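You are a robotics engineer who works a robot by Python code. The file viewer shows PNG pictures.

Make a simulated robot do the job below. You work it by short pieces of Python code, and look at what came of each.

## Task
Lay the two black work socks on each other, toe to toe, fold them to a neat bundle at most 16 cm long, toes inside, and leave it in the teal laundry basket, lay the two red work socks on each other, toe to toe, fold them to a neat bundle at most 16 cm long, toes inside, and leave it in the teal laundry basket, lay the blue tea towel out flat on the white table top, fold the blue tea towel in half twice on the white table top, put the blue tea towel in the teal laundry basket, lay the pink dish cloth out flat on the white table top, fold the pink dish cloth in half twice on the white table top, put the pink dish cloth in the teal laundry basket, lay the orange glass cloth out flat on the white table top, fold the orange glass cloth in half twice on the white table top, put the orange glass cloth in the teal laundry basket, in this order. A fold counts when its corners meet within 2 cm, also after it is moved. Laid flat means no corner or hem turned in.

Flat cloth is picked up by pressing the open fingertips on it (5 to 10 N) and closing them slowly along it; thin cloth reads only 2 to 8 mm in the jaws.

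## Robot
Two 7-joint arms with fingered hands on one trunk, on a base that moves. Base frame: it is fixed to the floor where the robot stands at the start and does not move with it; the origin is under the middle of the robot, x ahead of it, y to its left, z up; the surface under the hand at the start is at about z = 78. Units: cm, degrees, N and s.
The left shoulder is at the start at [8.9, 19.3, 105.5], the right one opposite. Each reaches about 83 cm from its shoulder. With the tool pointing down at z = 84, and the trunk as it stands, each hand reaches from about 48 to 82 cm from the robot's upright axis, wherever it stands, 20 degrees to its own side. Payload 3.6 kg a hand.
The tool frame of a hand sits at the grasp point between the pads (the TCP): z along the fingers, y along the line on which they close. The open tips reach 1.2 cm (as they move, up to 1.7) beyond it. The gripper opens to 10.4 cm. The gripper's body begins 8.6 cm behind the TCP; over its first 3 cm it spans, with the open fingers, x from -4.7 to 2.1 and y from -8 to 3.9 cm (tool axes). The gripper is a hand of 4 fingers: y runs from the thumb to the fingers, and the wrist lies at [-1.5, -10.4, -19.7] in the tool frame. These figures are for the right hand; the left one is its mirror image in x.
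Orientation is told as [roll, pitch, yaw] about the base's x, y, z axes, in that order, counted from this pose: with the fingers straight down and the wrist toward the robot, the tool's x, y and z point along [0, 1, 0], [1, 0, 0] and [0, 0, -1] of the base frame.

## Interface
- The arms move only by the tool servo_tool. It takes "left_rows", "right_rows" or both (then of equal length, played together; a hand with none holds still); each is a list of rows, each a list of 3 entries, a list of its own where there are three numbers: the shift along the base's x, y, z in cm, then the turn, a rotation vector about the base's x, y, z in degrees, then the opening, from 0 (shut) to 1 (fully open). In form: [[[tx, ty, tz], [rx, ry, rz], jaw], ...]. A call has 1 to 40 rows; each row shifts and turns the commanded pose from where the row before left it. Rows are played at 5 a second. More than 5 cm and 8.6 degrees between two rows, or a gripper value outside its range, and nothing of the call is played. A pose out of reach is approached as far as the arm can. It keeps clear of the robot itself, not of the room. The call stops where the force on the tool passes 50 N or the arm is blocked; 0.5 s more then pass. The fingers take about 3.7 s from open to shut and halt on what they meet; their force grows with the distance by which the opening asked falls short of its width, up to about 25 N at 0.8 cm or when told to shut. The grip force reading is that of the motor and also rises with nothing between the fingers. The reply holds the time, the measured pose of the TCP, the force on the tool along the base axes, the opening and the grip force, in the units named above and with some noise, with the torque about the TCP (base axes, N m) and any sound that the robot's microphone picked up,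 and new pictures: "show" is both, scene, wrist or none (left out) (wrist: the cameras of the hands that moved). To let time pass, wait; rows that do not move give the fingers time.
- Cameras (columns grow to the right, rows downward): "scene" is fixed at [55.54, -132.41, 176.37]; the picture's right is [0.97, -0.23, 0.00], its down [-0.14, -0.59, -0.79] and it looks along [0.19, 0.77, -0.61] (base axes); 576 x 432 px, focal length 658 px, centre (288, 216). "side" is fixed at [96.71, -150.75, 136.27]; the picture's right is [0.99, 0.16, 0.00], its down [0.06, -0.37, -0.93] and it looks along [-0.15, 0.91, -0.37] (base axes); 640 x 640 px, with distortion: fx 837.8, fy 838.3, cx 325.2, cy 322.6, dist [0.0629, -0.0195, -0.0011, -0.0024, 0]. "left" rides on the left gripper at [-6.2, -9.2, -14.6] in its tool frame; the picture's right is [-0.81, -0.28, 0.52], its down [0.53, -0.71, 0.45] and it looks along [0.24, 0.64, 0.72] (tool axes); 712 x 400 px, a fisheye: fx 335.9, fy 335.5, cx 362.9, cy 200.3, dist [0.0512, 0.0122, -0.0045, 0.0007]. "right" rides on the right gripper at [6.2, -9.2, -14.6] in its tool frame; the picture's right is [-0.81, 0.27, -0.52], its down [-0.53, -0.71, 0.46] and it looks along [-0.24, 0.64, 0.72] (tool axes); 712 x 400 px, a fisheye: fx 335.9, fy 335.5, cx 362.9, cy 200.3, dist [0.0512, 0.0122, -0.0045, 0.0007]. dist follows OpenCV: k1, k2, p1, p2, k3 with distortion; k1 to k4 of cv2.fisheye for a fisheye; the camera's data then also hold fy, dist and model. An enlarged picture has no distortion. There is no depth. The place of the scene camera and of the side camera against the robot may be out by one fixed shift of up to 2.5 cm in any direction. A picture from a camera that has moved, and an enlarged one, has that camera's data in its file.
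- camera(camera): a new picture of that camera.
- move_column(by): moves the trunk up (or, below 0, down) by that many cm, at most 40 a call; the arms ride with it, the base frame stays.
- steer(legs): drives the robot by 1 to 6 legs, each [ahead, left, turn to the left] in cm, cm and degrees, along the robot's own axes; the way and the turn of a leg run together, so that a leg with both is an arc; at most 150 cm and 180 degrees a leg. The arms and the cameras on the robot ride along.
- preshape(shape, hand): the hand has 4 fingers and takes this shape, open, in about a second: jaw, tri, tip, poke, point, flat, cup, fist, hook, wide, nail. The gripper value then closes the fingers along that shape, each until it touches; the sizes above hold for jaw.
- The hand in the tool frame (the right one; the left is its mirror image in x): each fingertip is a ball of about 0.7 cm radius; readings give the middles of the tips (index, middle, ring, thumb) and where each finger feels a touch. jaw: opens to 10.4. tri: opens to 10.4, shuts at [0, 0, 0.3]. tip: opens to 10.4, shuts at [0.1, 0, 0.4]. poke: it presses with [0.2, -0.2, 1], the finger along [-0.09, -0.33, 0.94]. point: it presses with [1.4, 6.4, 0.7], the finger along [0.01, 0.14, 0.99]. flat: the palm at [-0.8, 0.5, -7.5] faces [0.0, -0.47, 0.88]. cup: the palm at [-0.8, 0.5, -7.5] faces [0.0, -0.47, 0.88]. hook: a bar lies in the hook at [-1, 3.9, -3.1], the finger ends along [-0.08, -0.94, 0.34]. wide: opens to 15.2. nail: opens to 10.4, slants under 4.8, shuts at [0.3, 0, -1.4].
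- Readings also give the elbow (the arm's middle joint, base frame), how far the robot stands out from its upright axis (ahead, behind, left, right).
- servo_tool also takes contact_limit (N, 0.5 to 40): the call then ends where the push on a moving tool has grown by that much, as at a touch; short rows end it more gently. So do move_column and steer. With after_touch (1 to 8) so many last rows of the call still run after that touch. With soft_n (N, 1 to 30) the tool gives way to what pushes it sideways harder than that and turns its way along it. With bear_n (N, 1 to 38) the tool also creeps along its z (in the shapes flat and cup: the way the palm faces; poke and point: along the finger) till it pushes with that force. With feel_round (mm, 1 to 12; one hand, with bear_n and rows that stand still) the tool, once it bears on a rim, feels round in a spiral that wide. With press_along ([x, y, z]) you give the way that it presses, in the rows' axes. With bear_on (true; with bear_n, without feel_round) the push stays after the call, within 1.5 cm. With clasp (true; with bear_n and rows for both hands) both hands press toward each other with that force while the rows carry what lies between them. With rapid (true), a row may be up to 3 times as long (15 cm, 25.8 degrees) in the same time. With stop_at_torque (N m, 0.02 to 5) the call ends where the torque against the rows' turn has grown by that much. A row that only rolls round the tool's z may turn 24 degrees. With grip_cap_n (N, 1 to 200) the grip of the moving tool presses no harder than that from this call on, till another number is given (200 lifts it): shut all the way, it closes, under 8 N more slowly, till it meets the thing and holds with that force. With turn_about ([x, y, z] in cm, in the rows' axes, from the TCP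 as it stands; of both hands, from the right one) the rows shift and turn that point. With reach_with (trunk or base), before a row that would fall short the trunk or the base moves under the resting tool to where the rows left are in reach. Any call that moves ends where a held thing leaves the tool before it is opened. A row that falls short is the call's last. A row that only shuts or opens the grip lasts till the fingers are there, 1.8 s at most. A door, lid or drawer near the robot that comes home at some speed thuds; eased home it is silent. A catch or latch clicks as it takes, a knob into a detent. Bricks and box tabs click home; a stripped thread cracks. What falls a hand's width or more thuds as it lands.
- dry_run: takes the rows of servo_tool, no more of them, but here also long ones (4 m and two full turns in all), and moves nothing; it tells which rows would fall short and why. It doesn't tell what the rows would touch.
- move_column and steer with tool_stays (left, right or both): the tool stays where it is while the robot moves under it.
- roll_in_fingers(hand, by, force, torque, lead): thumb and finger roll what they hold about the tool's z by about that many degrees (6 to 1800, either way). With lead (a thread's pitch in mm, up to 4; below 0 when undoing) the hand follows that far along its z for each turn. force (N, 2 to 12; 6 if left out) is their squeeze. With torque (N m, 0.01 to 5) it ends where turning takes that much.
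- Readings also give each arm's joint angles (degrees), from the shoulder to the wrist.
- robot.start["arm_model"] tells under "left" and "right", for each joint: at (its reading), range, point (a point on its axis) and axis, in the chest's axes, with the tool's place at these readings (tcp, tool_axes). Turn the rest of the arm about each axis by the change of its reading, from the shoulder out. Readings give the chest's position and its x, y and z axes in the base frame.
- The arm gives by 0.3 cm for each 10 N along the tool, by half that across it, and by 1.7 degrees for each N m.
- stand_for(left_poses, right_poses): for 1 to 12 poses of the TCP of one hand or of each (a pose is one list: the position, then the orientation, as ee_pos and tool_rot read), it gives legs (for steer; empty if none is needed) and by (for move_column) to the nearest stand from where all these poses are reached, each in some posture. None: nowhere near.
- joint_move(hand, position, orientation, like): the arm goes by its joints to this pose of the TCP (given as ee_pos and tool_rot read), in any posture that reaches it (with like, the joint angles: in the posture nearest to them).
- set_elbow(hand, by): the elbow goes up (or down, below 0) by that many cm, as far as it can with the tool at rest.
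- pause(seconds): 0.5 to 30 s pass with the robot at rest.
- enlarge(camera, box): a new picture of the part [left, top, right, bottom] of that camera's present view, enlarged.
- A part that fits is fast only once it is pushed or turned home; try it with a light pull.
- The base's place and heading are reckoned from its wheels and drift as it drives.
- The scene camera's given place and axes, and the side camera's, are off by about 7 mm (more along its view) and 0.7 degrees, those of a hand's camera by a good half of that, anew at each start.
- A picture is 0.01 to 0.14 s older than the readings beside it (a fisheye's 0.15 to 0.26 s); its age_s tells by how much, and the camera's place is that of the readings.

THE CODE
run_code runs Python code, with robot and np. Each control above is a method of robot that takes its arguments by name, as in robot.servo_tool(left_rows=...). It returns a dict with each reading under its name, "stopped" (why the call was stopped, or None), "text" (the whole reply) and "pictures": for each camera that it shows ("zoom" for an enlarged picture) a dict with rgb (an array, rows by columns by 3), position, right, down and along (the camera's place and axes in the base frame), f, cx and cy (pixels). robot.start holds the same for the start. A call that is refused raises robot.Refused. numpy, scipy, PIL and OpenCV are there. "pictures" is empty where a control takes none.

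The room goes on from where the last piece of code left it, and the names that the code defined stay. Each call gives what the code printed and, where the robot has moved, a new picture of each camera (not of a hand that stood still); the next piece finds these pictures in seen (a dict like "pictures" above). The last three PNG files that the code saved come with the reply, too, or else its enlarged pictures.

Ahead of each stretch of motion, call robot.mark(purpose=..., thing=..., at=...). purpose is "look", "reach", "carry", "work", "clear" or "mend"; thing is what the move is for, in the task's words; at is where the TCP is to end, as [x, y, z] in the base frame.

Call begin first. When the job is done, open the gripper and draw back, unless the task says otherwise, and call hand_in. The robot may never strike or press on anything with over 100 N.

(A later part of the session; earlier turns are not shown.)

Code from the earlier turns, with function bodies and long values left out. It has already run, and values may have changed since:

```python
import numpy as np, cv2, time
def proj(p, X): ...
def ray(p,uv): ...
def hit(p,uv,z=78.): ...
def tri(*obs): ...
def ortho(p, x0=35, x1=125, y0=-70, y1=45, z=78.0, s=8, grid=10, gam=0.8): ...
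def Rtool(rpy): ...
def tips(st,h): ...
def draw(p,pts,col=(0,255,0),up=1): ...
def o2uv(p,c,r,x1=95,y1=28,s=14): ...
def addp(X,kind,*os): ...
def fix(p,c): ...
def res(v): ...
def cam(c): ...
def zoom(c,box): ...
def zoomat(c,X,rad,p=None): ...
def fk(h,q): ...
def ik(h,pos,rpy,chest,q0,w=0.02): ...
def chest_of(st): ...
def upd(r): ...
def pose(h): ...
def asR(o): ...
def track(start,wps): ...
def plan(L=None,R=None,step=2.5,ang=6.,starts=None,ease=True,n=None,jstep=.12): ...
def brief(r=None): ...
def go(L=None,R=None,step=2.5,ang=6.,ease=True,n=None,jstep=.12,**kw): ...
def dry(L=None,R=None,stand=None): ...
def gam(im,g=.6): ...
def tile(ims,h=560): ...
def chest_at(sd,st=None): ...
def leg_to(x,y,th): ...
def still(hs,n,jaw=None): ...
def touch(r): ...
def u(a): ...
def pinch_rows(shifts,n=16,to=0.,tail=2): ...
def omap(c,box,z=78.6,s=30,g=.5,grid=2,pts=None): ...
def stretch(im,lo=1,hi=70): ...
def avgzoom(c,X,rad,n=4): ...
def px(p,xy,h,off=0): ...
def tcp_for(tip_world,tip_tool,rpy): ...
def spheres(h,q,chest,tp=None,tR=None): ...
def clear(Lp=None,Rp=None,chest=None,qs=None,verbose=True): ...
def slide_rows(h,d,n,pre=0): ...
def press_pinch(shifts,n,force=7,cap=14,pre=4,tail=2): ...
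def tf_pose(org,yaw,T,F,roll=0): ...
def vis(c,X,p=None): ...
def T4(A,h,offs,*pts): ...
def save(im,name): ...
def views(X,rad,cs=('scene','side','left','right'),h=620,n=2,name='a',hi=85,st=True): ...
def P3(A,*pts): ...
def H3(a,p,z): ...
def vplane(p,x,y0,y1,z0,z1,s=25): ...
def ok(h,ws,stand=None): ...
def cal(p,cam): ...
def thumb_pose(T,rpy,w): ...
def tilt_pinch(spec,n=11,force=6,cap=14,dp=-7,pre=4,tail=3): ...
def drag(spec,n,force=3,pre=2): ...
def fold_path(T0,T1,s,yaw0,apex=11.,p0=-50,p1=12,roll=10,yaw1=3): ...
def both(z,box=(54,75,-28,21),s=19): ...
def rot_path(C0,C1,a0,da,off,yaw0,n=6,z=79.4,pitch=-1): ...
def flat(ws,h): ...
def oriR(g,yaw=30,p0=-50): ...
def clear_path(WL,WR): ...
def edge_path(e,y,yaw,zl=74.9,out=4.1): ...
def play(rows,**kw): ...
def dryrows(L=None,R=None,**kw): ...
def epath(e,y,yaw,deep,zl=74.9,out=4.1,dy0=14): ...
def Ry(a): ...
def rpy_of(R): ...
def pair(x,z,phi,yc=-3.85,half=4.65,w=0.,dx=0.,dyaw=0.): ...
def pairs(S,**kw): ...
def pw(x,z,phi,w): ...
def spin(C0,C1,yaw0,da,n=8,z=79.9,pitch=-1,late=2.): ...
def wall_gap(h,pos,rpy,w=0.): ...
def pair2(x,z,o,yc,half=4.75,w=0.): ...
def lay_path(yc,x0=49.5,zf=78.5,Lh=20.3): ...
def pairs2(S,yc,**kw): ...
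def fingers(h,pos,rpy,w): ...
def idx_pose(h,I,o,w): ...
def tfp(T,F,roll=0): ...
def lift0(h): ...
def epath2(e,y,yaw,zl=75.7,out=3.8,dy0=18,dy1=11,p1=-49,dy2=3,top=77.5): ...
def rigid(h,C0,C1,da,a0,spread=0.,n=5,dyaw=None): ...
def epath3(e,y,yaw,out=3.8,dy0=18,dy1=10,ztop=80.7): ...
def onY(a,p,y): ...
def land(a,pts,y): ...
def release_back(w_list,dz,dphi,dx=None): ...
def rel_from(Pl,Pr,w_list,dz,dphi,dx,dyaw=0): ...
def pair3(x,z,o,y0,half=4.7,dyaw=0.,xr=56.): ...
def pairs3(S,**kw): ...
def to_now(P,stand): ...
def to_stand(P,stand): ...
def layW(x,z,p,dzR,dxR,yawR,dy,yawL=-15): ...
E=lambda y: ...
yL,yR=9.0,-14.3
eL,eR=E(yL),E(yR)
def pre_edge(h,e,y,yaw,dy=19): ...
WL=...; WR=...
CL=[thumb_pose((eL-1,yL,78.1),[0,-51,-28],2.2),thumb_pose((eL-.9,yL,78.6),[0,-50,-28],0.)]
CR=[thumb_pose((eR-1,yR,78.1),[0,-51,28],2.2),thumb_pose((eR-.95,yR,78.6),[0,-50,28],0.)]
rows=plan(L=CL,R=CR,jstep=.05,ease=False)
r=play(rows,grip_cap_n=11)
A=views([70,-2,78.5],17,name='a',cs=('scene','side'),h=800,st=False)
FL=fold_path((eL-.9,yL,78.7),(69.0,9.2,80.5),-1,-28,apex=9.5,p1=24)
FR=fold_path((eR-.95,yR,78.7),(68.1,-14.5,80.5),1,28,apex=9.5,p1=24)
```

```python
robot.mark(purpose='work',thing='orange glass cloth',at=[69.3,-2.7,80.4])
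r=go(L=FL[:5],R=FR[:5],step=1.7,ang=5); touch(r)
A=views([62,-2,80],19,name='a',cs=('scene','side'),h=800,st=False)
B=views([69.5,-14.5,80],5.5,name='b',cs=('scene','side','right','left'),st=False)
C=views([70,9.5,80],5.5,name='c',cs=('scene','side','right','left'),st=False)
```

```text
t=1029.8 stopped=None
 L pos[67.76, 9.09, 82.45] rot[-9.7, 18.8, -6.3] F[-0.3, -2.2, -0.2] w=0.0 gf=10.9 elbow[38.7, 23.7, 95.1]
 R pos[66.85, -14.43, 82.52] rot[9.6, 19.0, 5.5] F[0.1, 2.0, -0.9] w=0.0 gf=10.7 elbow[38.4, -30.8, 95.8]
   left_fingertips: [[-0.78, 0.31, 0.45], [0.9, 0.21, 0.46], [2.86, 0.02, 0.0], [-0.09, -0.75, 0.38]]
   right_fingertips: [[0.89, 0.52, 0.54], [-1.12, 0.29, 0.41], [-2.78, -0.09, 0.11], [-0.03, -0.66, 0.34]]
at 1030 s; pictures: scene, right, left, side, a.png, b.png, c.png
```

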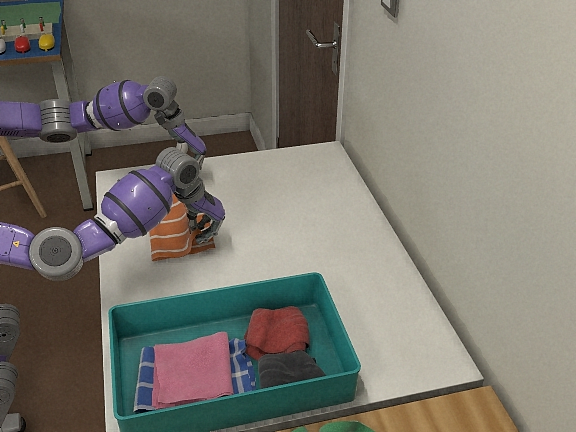

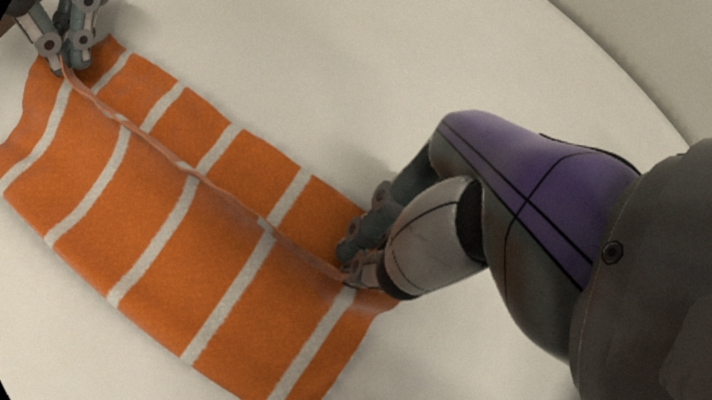

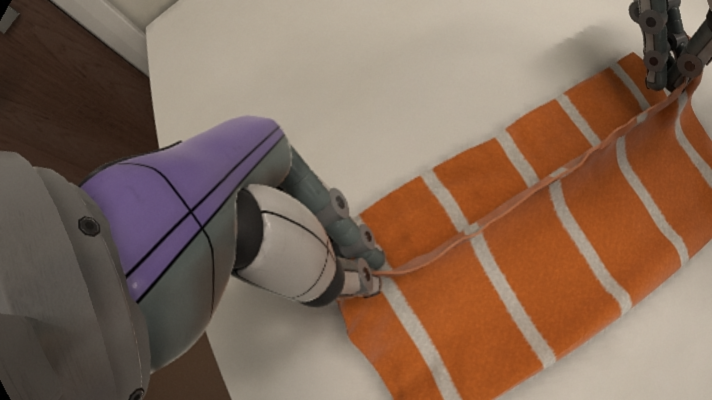

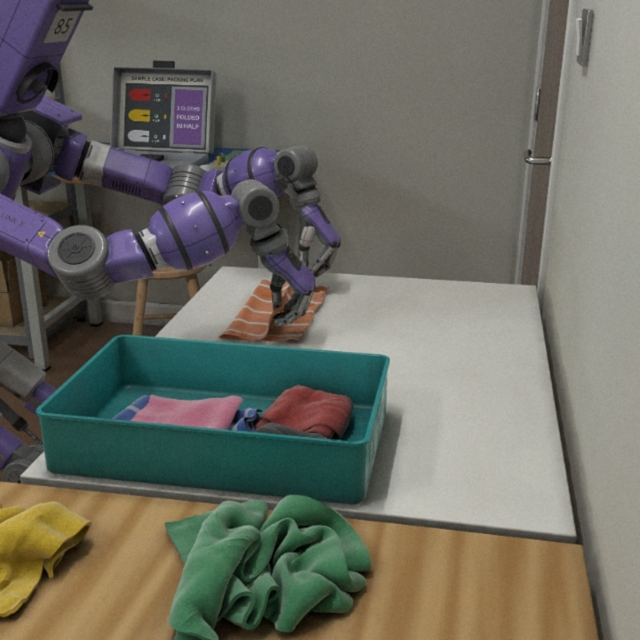

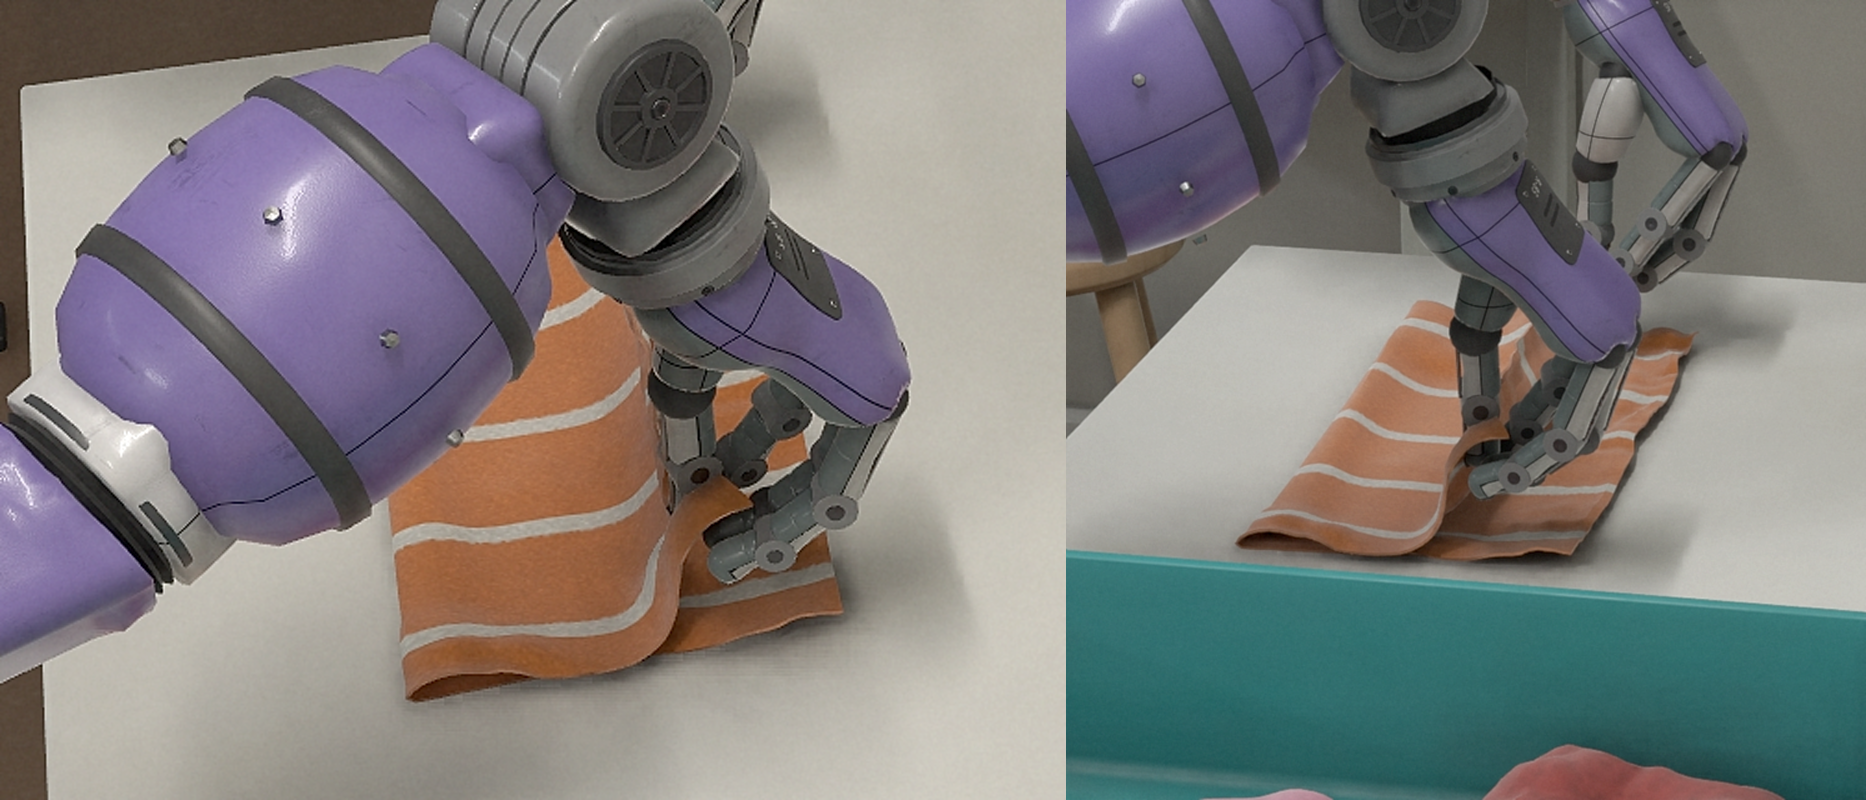

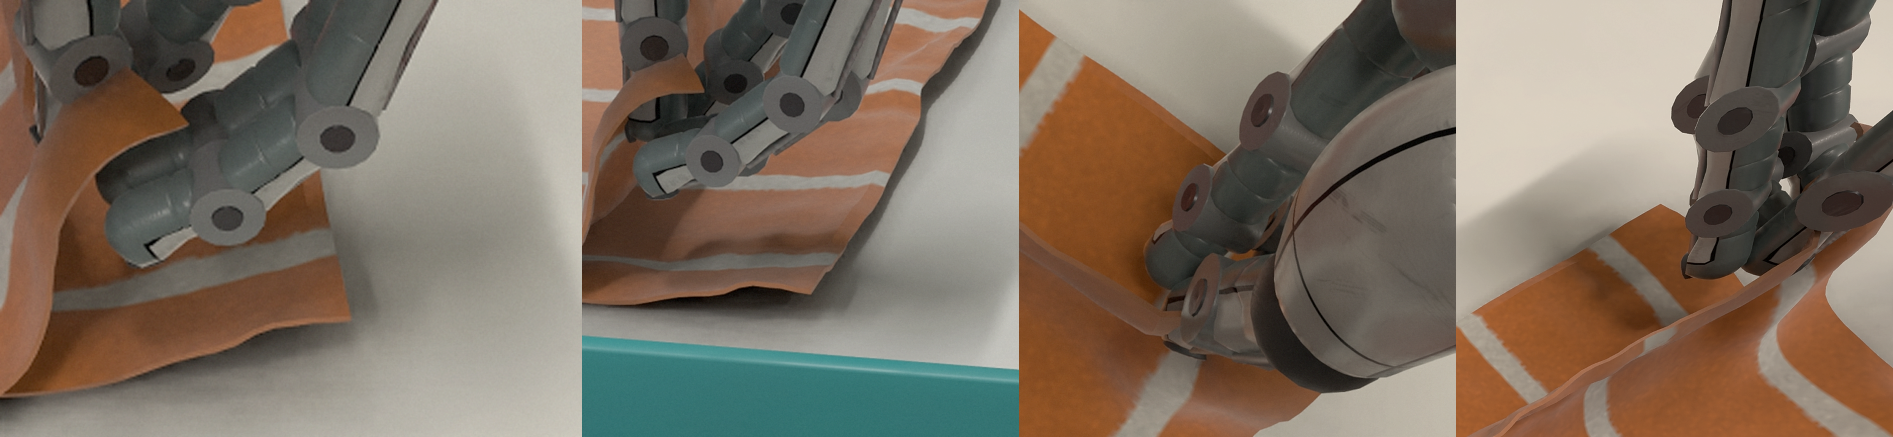

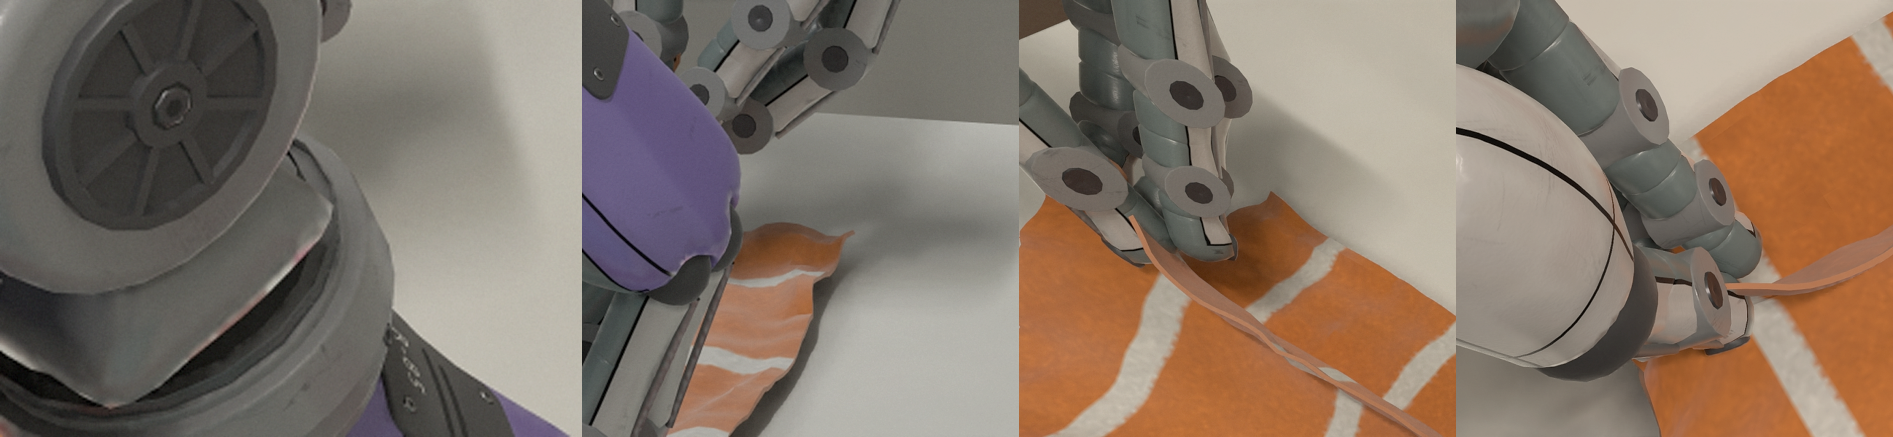

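```python
save(both(78.6,box=(52,76,-20,16),s=25),'c')
D=views([67,-2.7,80.5],13,name='a',cs=('left','right'),h=940,st=False)
land(A[1],[(1237,545),(1300,551),(1380,556),(1420,545),(1440,515),(1447,475),(1470,445),(1503,440)],-16.8)
print(onY(A[1],(1573,553),-16.5))
```

```text
[[55.6, -16.8, 78.33], [67.39, -16.8, 83.96]] len 15.01 lands 40.58
[ 70.27069556 -16.5         78.89274106]
at 1030 s; pictures: c.png, a.png
```

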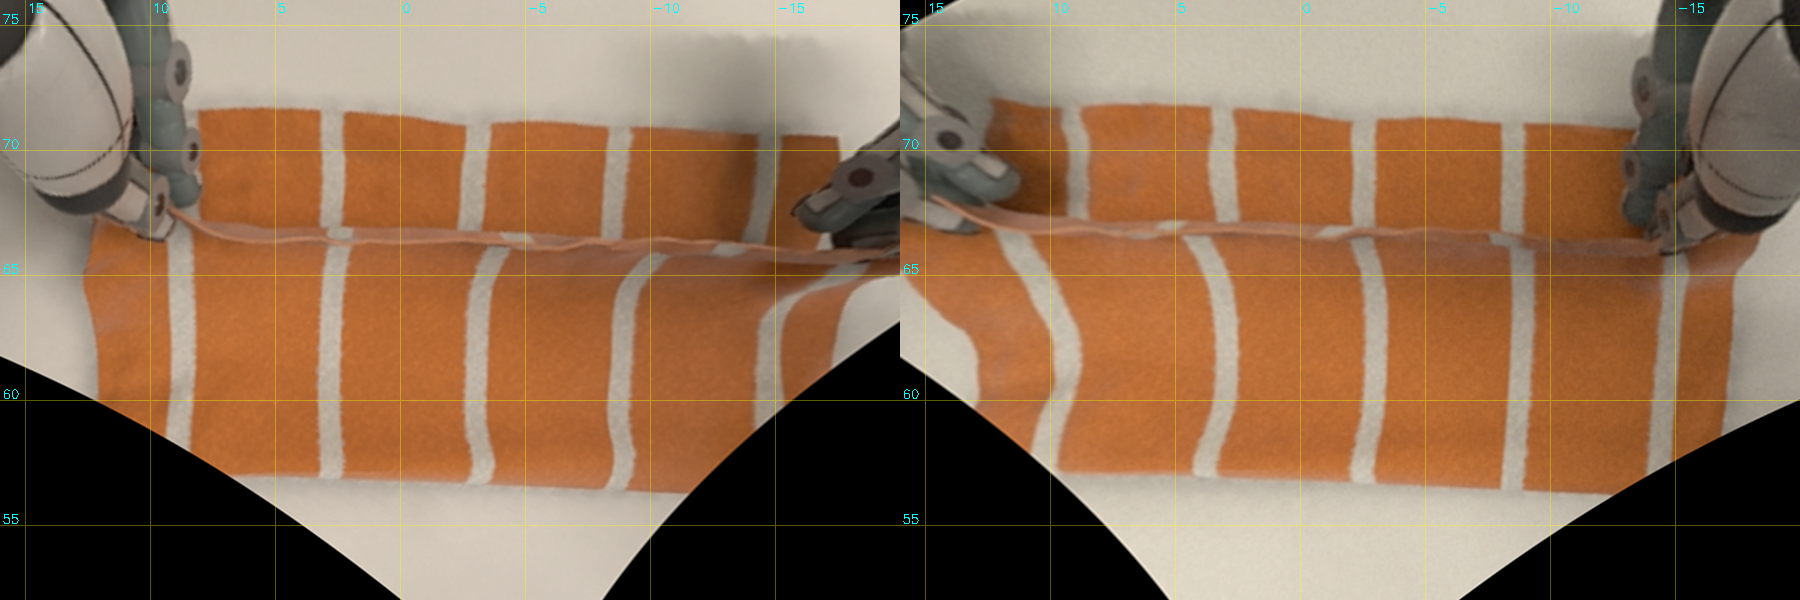

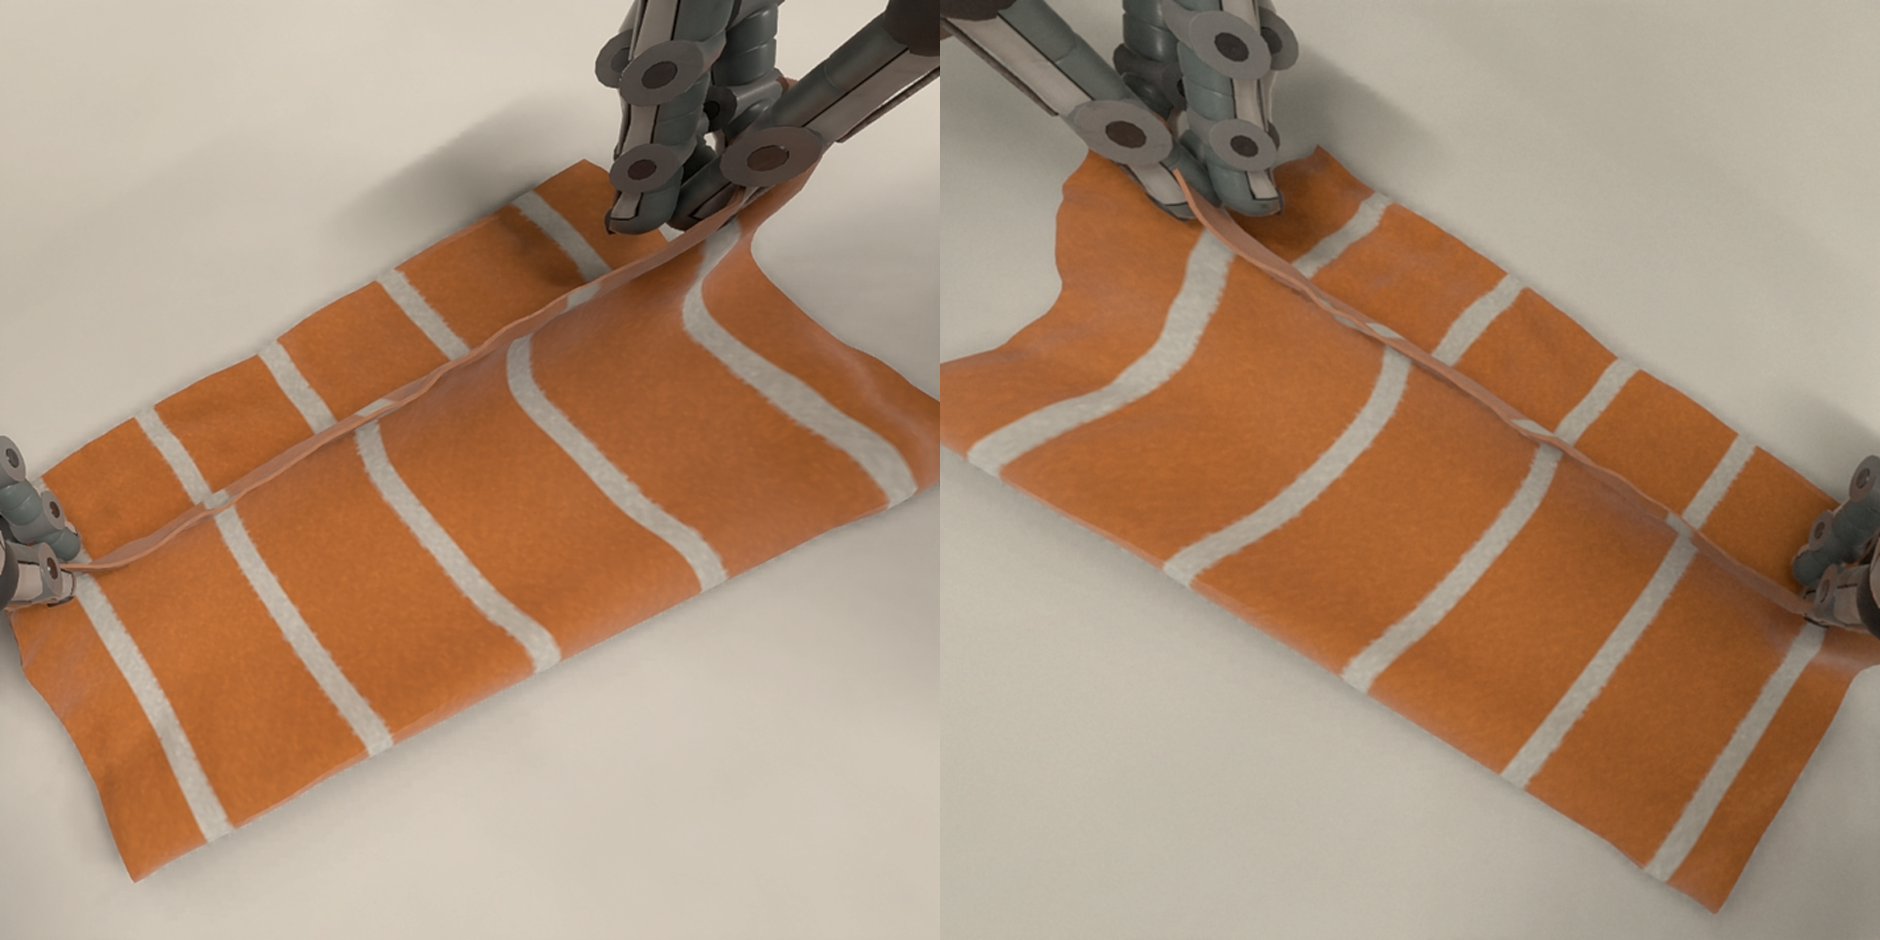

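```python
PL=thumb_pose((68.9,9.1,80.5),[-10,24,-3],0.); PR=thumb_pose((68.0,-14.4,80.5),[10,24,3],0.)
print(fingers('left',PL[0],PL[1],0.),fingers('right',PR[0],PR[1],0.))
r=go(L=[PL],R=[PR],step=1.,ang=3); touch(r)
save(both(78.8,box=(52,76,-20,16),s=25),'c')
B=views([69.5,-14.5,80],5.5,name='b',cs=('scene','side','right','left'),st=False)
D=views([68,-2.7,80],13,name='a',cs=('left','right'),h=940,st=False)
```

```text
[[70.2  8.4 79.9]
 [70.2 10.1 79.6]
 [70.4 11.8 79.7]
 [68.8  9.1 80.5]
 [73.8 12.5 81.8]] [[ 69.3 -13.7  79.9]
 [ 69.3 -15.4  79.6]
 [ 69.5 -17.1  79.7]
 [ 67.9 -14.4  80.5]
 [ 72.9 -17.8  81.8]]
t=1031.3 stopped=None
 L pos[69.65, 9.12, 80.47] rot[-9.7, 24.0, -2.6] F[-0.2, -1.9, 0.2] w=0.0 gf=8.7 elbow[40.2, 20.2, 97.9]
 R pos[68.83, -14.48, 80.45] rot[10.1, 23.8, 3.0] F[0.3, 1.9, -1.1] w=0.0 gf=11.3 elbow[39.8, -27.3, 97.7]
   left_fingertips: [[-0.67, 0.29, 0.4], [1.09, 0.16, 0.49], [2.86, 0.02, 0.0], [0.09, -0.87, 0.36]]
   right_fingertips: [[0.89, 0.52, 0.54], [-1.12, 0.29, 0.41], [-2.78, -0.09, 0.11], [-0.03, -0.66, 0.34]]
at 1031 s; pictures: scene, right, left, side, c.png, b.png, a.png
```

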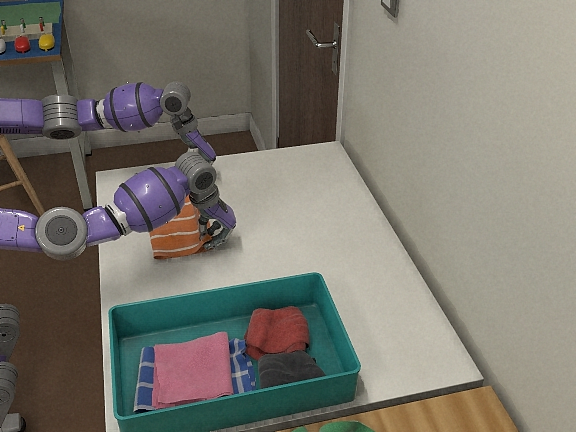

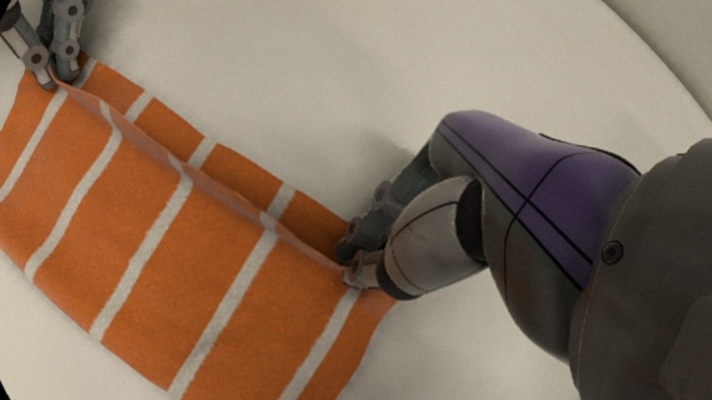

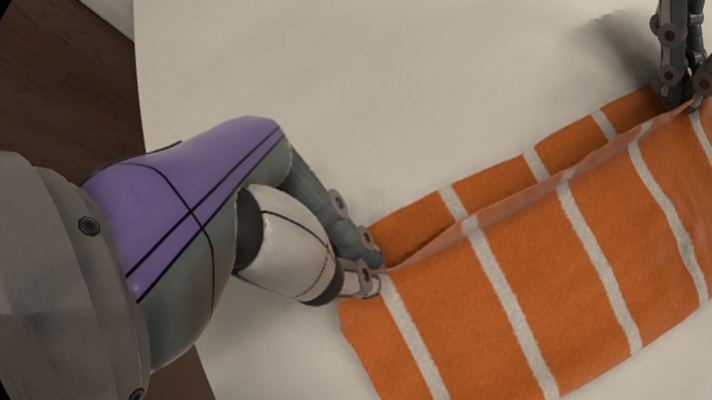

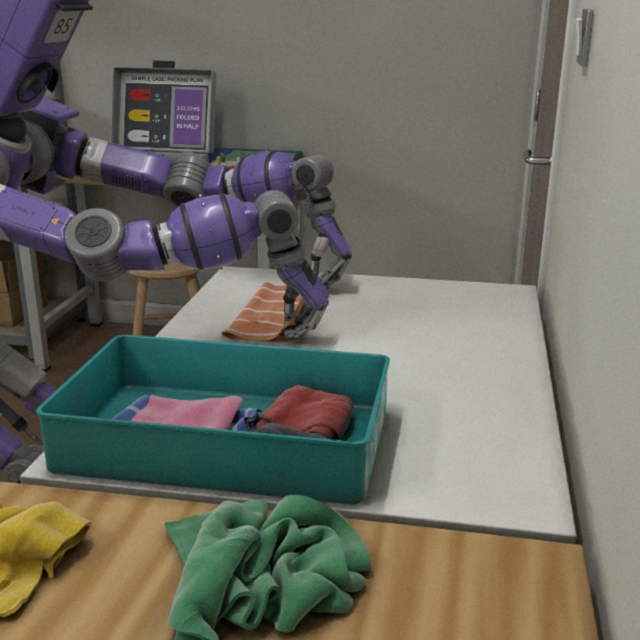

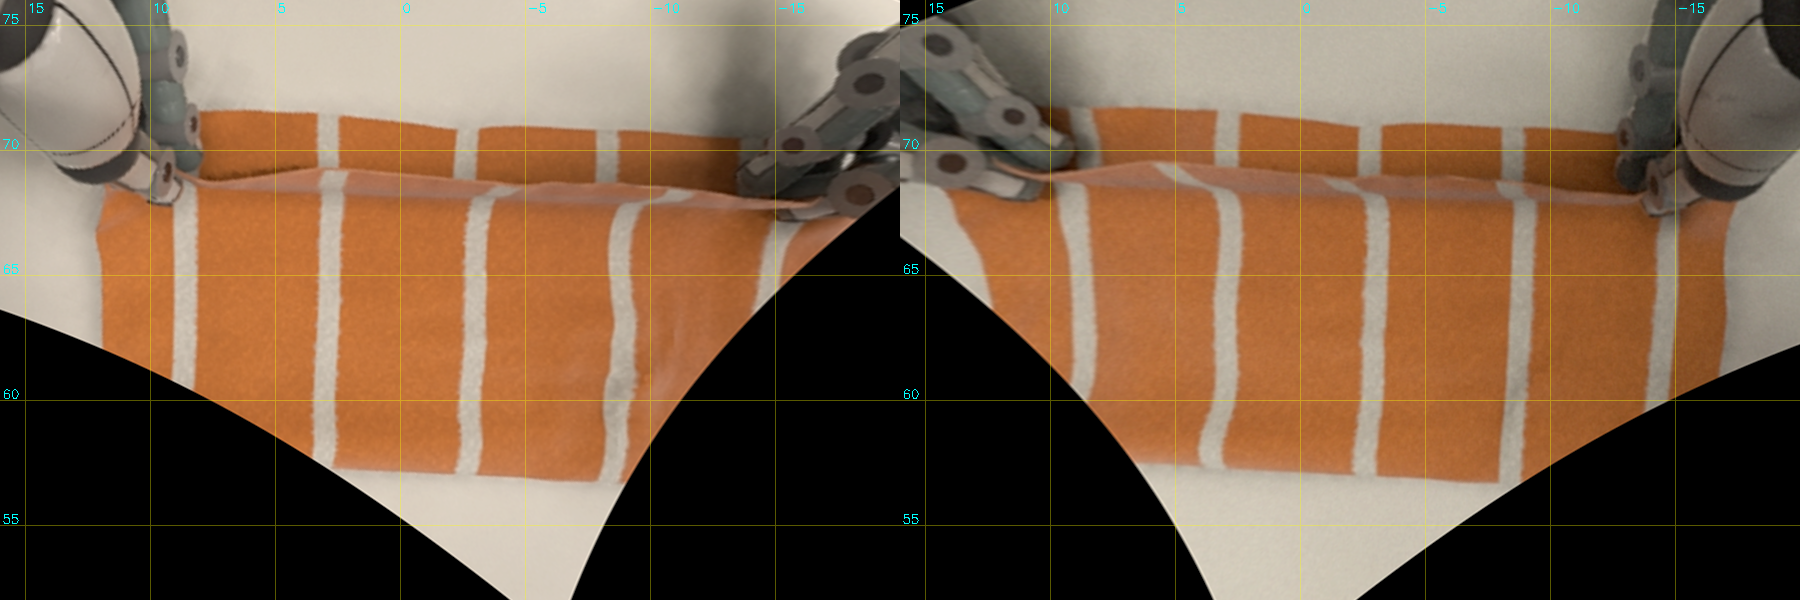

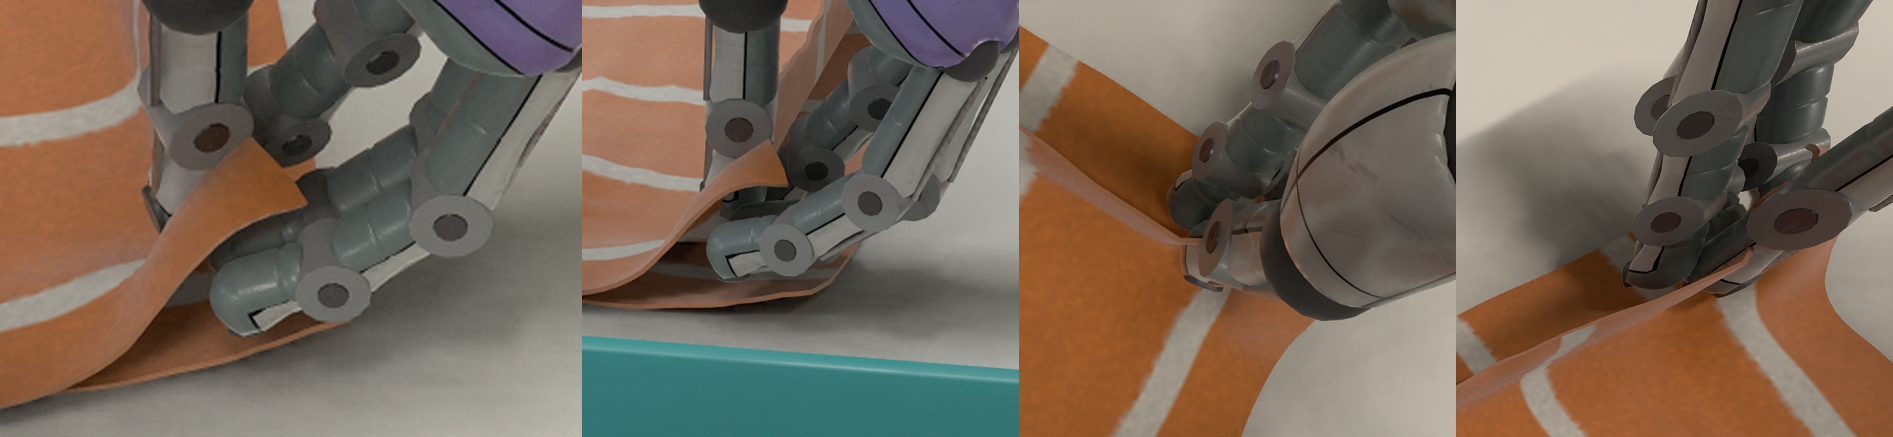

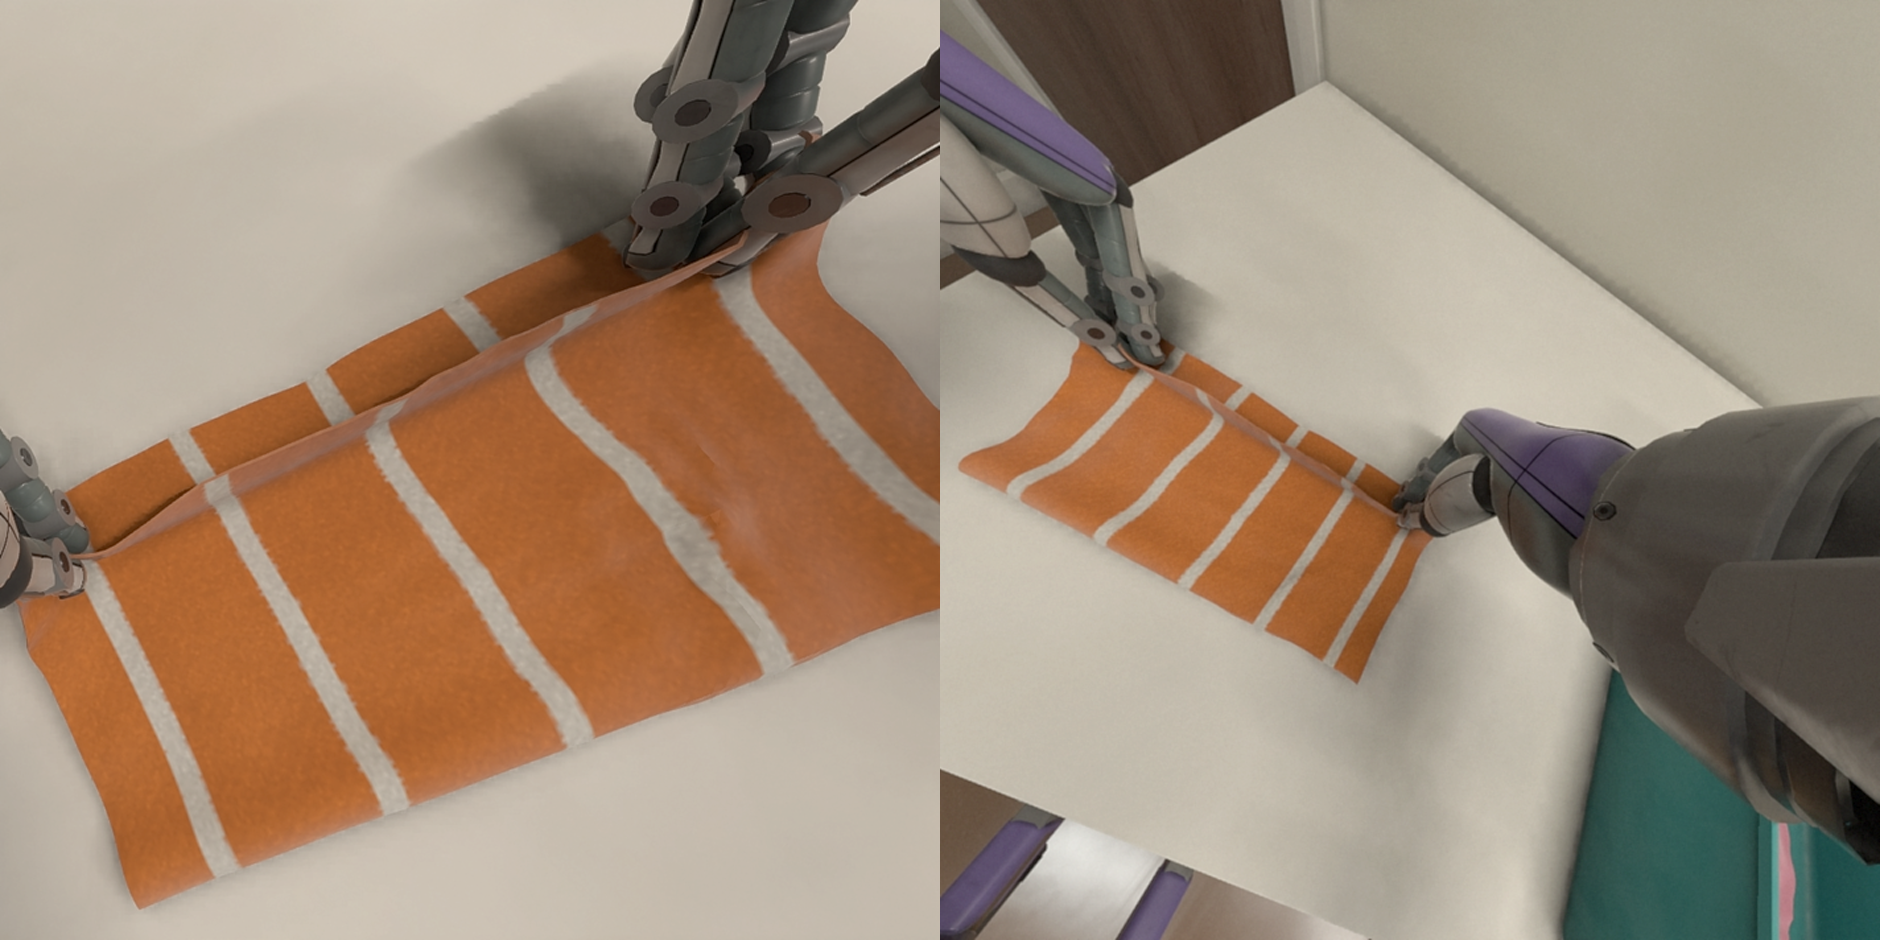

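```python
RL=[thumb_pose((68.8,9.05,80.7),[-10,22,-3],1.5),thumb_pose((68.7,9.05,81.1),[-8,14,-3],4.5)]
RR=[thumb_pose((67.9,-14.35,80.7),[10,22,3],1.5),thumb_pose((67.8,-14.35,81.1),[8,14,3],4.5)]
for a in RL: print(fingers('left',a[0],a[1],a[2]*10.45).tolist())
d=dryrows(L=RL,R=RR,jstep=.055,ease=False); print(d)
if 'every row' in d:
    robot.mark(purpose='clear',thing='orange glass cloth',at=[71,-2.7,81])
    r=go(L=RL,R=RR,jstep=.055,ease=False); touch(r)
    save(both(78.8,box=(52,76,-20,16),s=25),'c')
    B=views([69.5,-14.5,80],5.5,name='b',cs=('scene','side','right','left'),st=False)
    C=views([70,9.5,80],5.5,name='a',cs=('side','right','left'),st=False)
```

```text
[[71.5, 8.3, 79.6], [71.5, 10.0, 79.3], [71.7, 11.7, 79.4], [68.7, 9.0, 80.7], [74.7, 12.4, 81.7]]
[[74.4, 8.1, 79.6], [74.5, 9.8, 79.4], [74.7, 11.5, 79.5], [68.6, 9.1, 81.1], [76.8, 12.2, 82.4]]
N=8 every row is in reach
t=1033.5 stopped=None
 L pos[71.7, 8.96, 80.68] rot[-8.1, 14.1, -2.8] F[-0.2, 0.3, -0.1] w=4.39 gf=0.1 elbow[39.4, 21.7, 95.9]
 R pos[70.77, -14.24, 80.65] rot[7.6, 14.0, 2.9] F[0.3, -0.1, -0.6] w=4.41 gf=0.0 elbow[39.0, -28.7, 96.2]
   left_fingertips: [[-0.63, 2.9, 0.4], [1.11, 2.9, 0.35], [2.86, 3.04, 0.0], [-0.05, -3.05, 0.31]]
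   right_fingertips: [[0.62, 2.99, 0.43], [-1.12, 3.09, 0.4], [-2.86, 3.0, 0.19], [0.04, -3.01, 0.28]]
at 1034 s; pictures: scene, right, left, side, c.png, b.png, a.png
```

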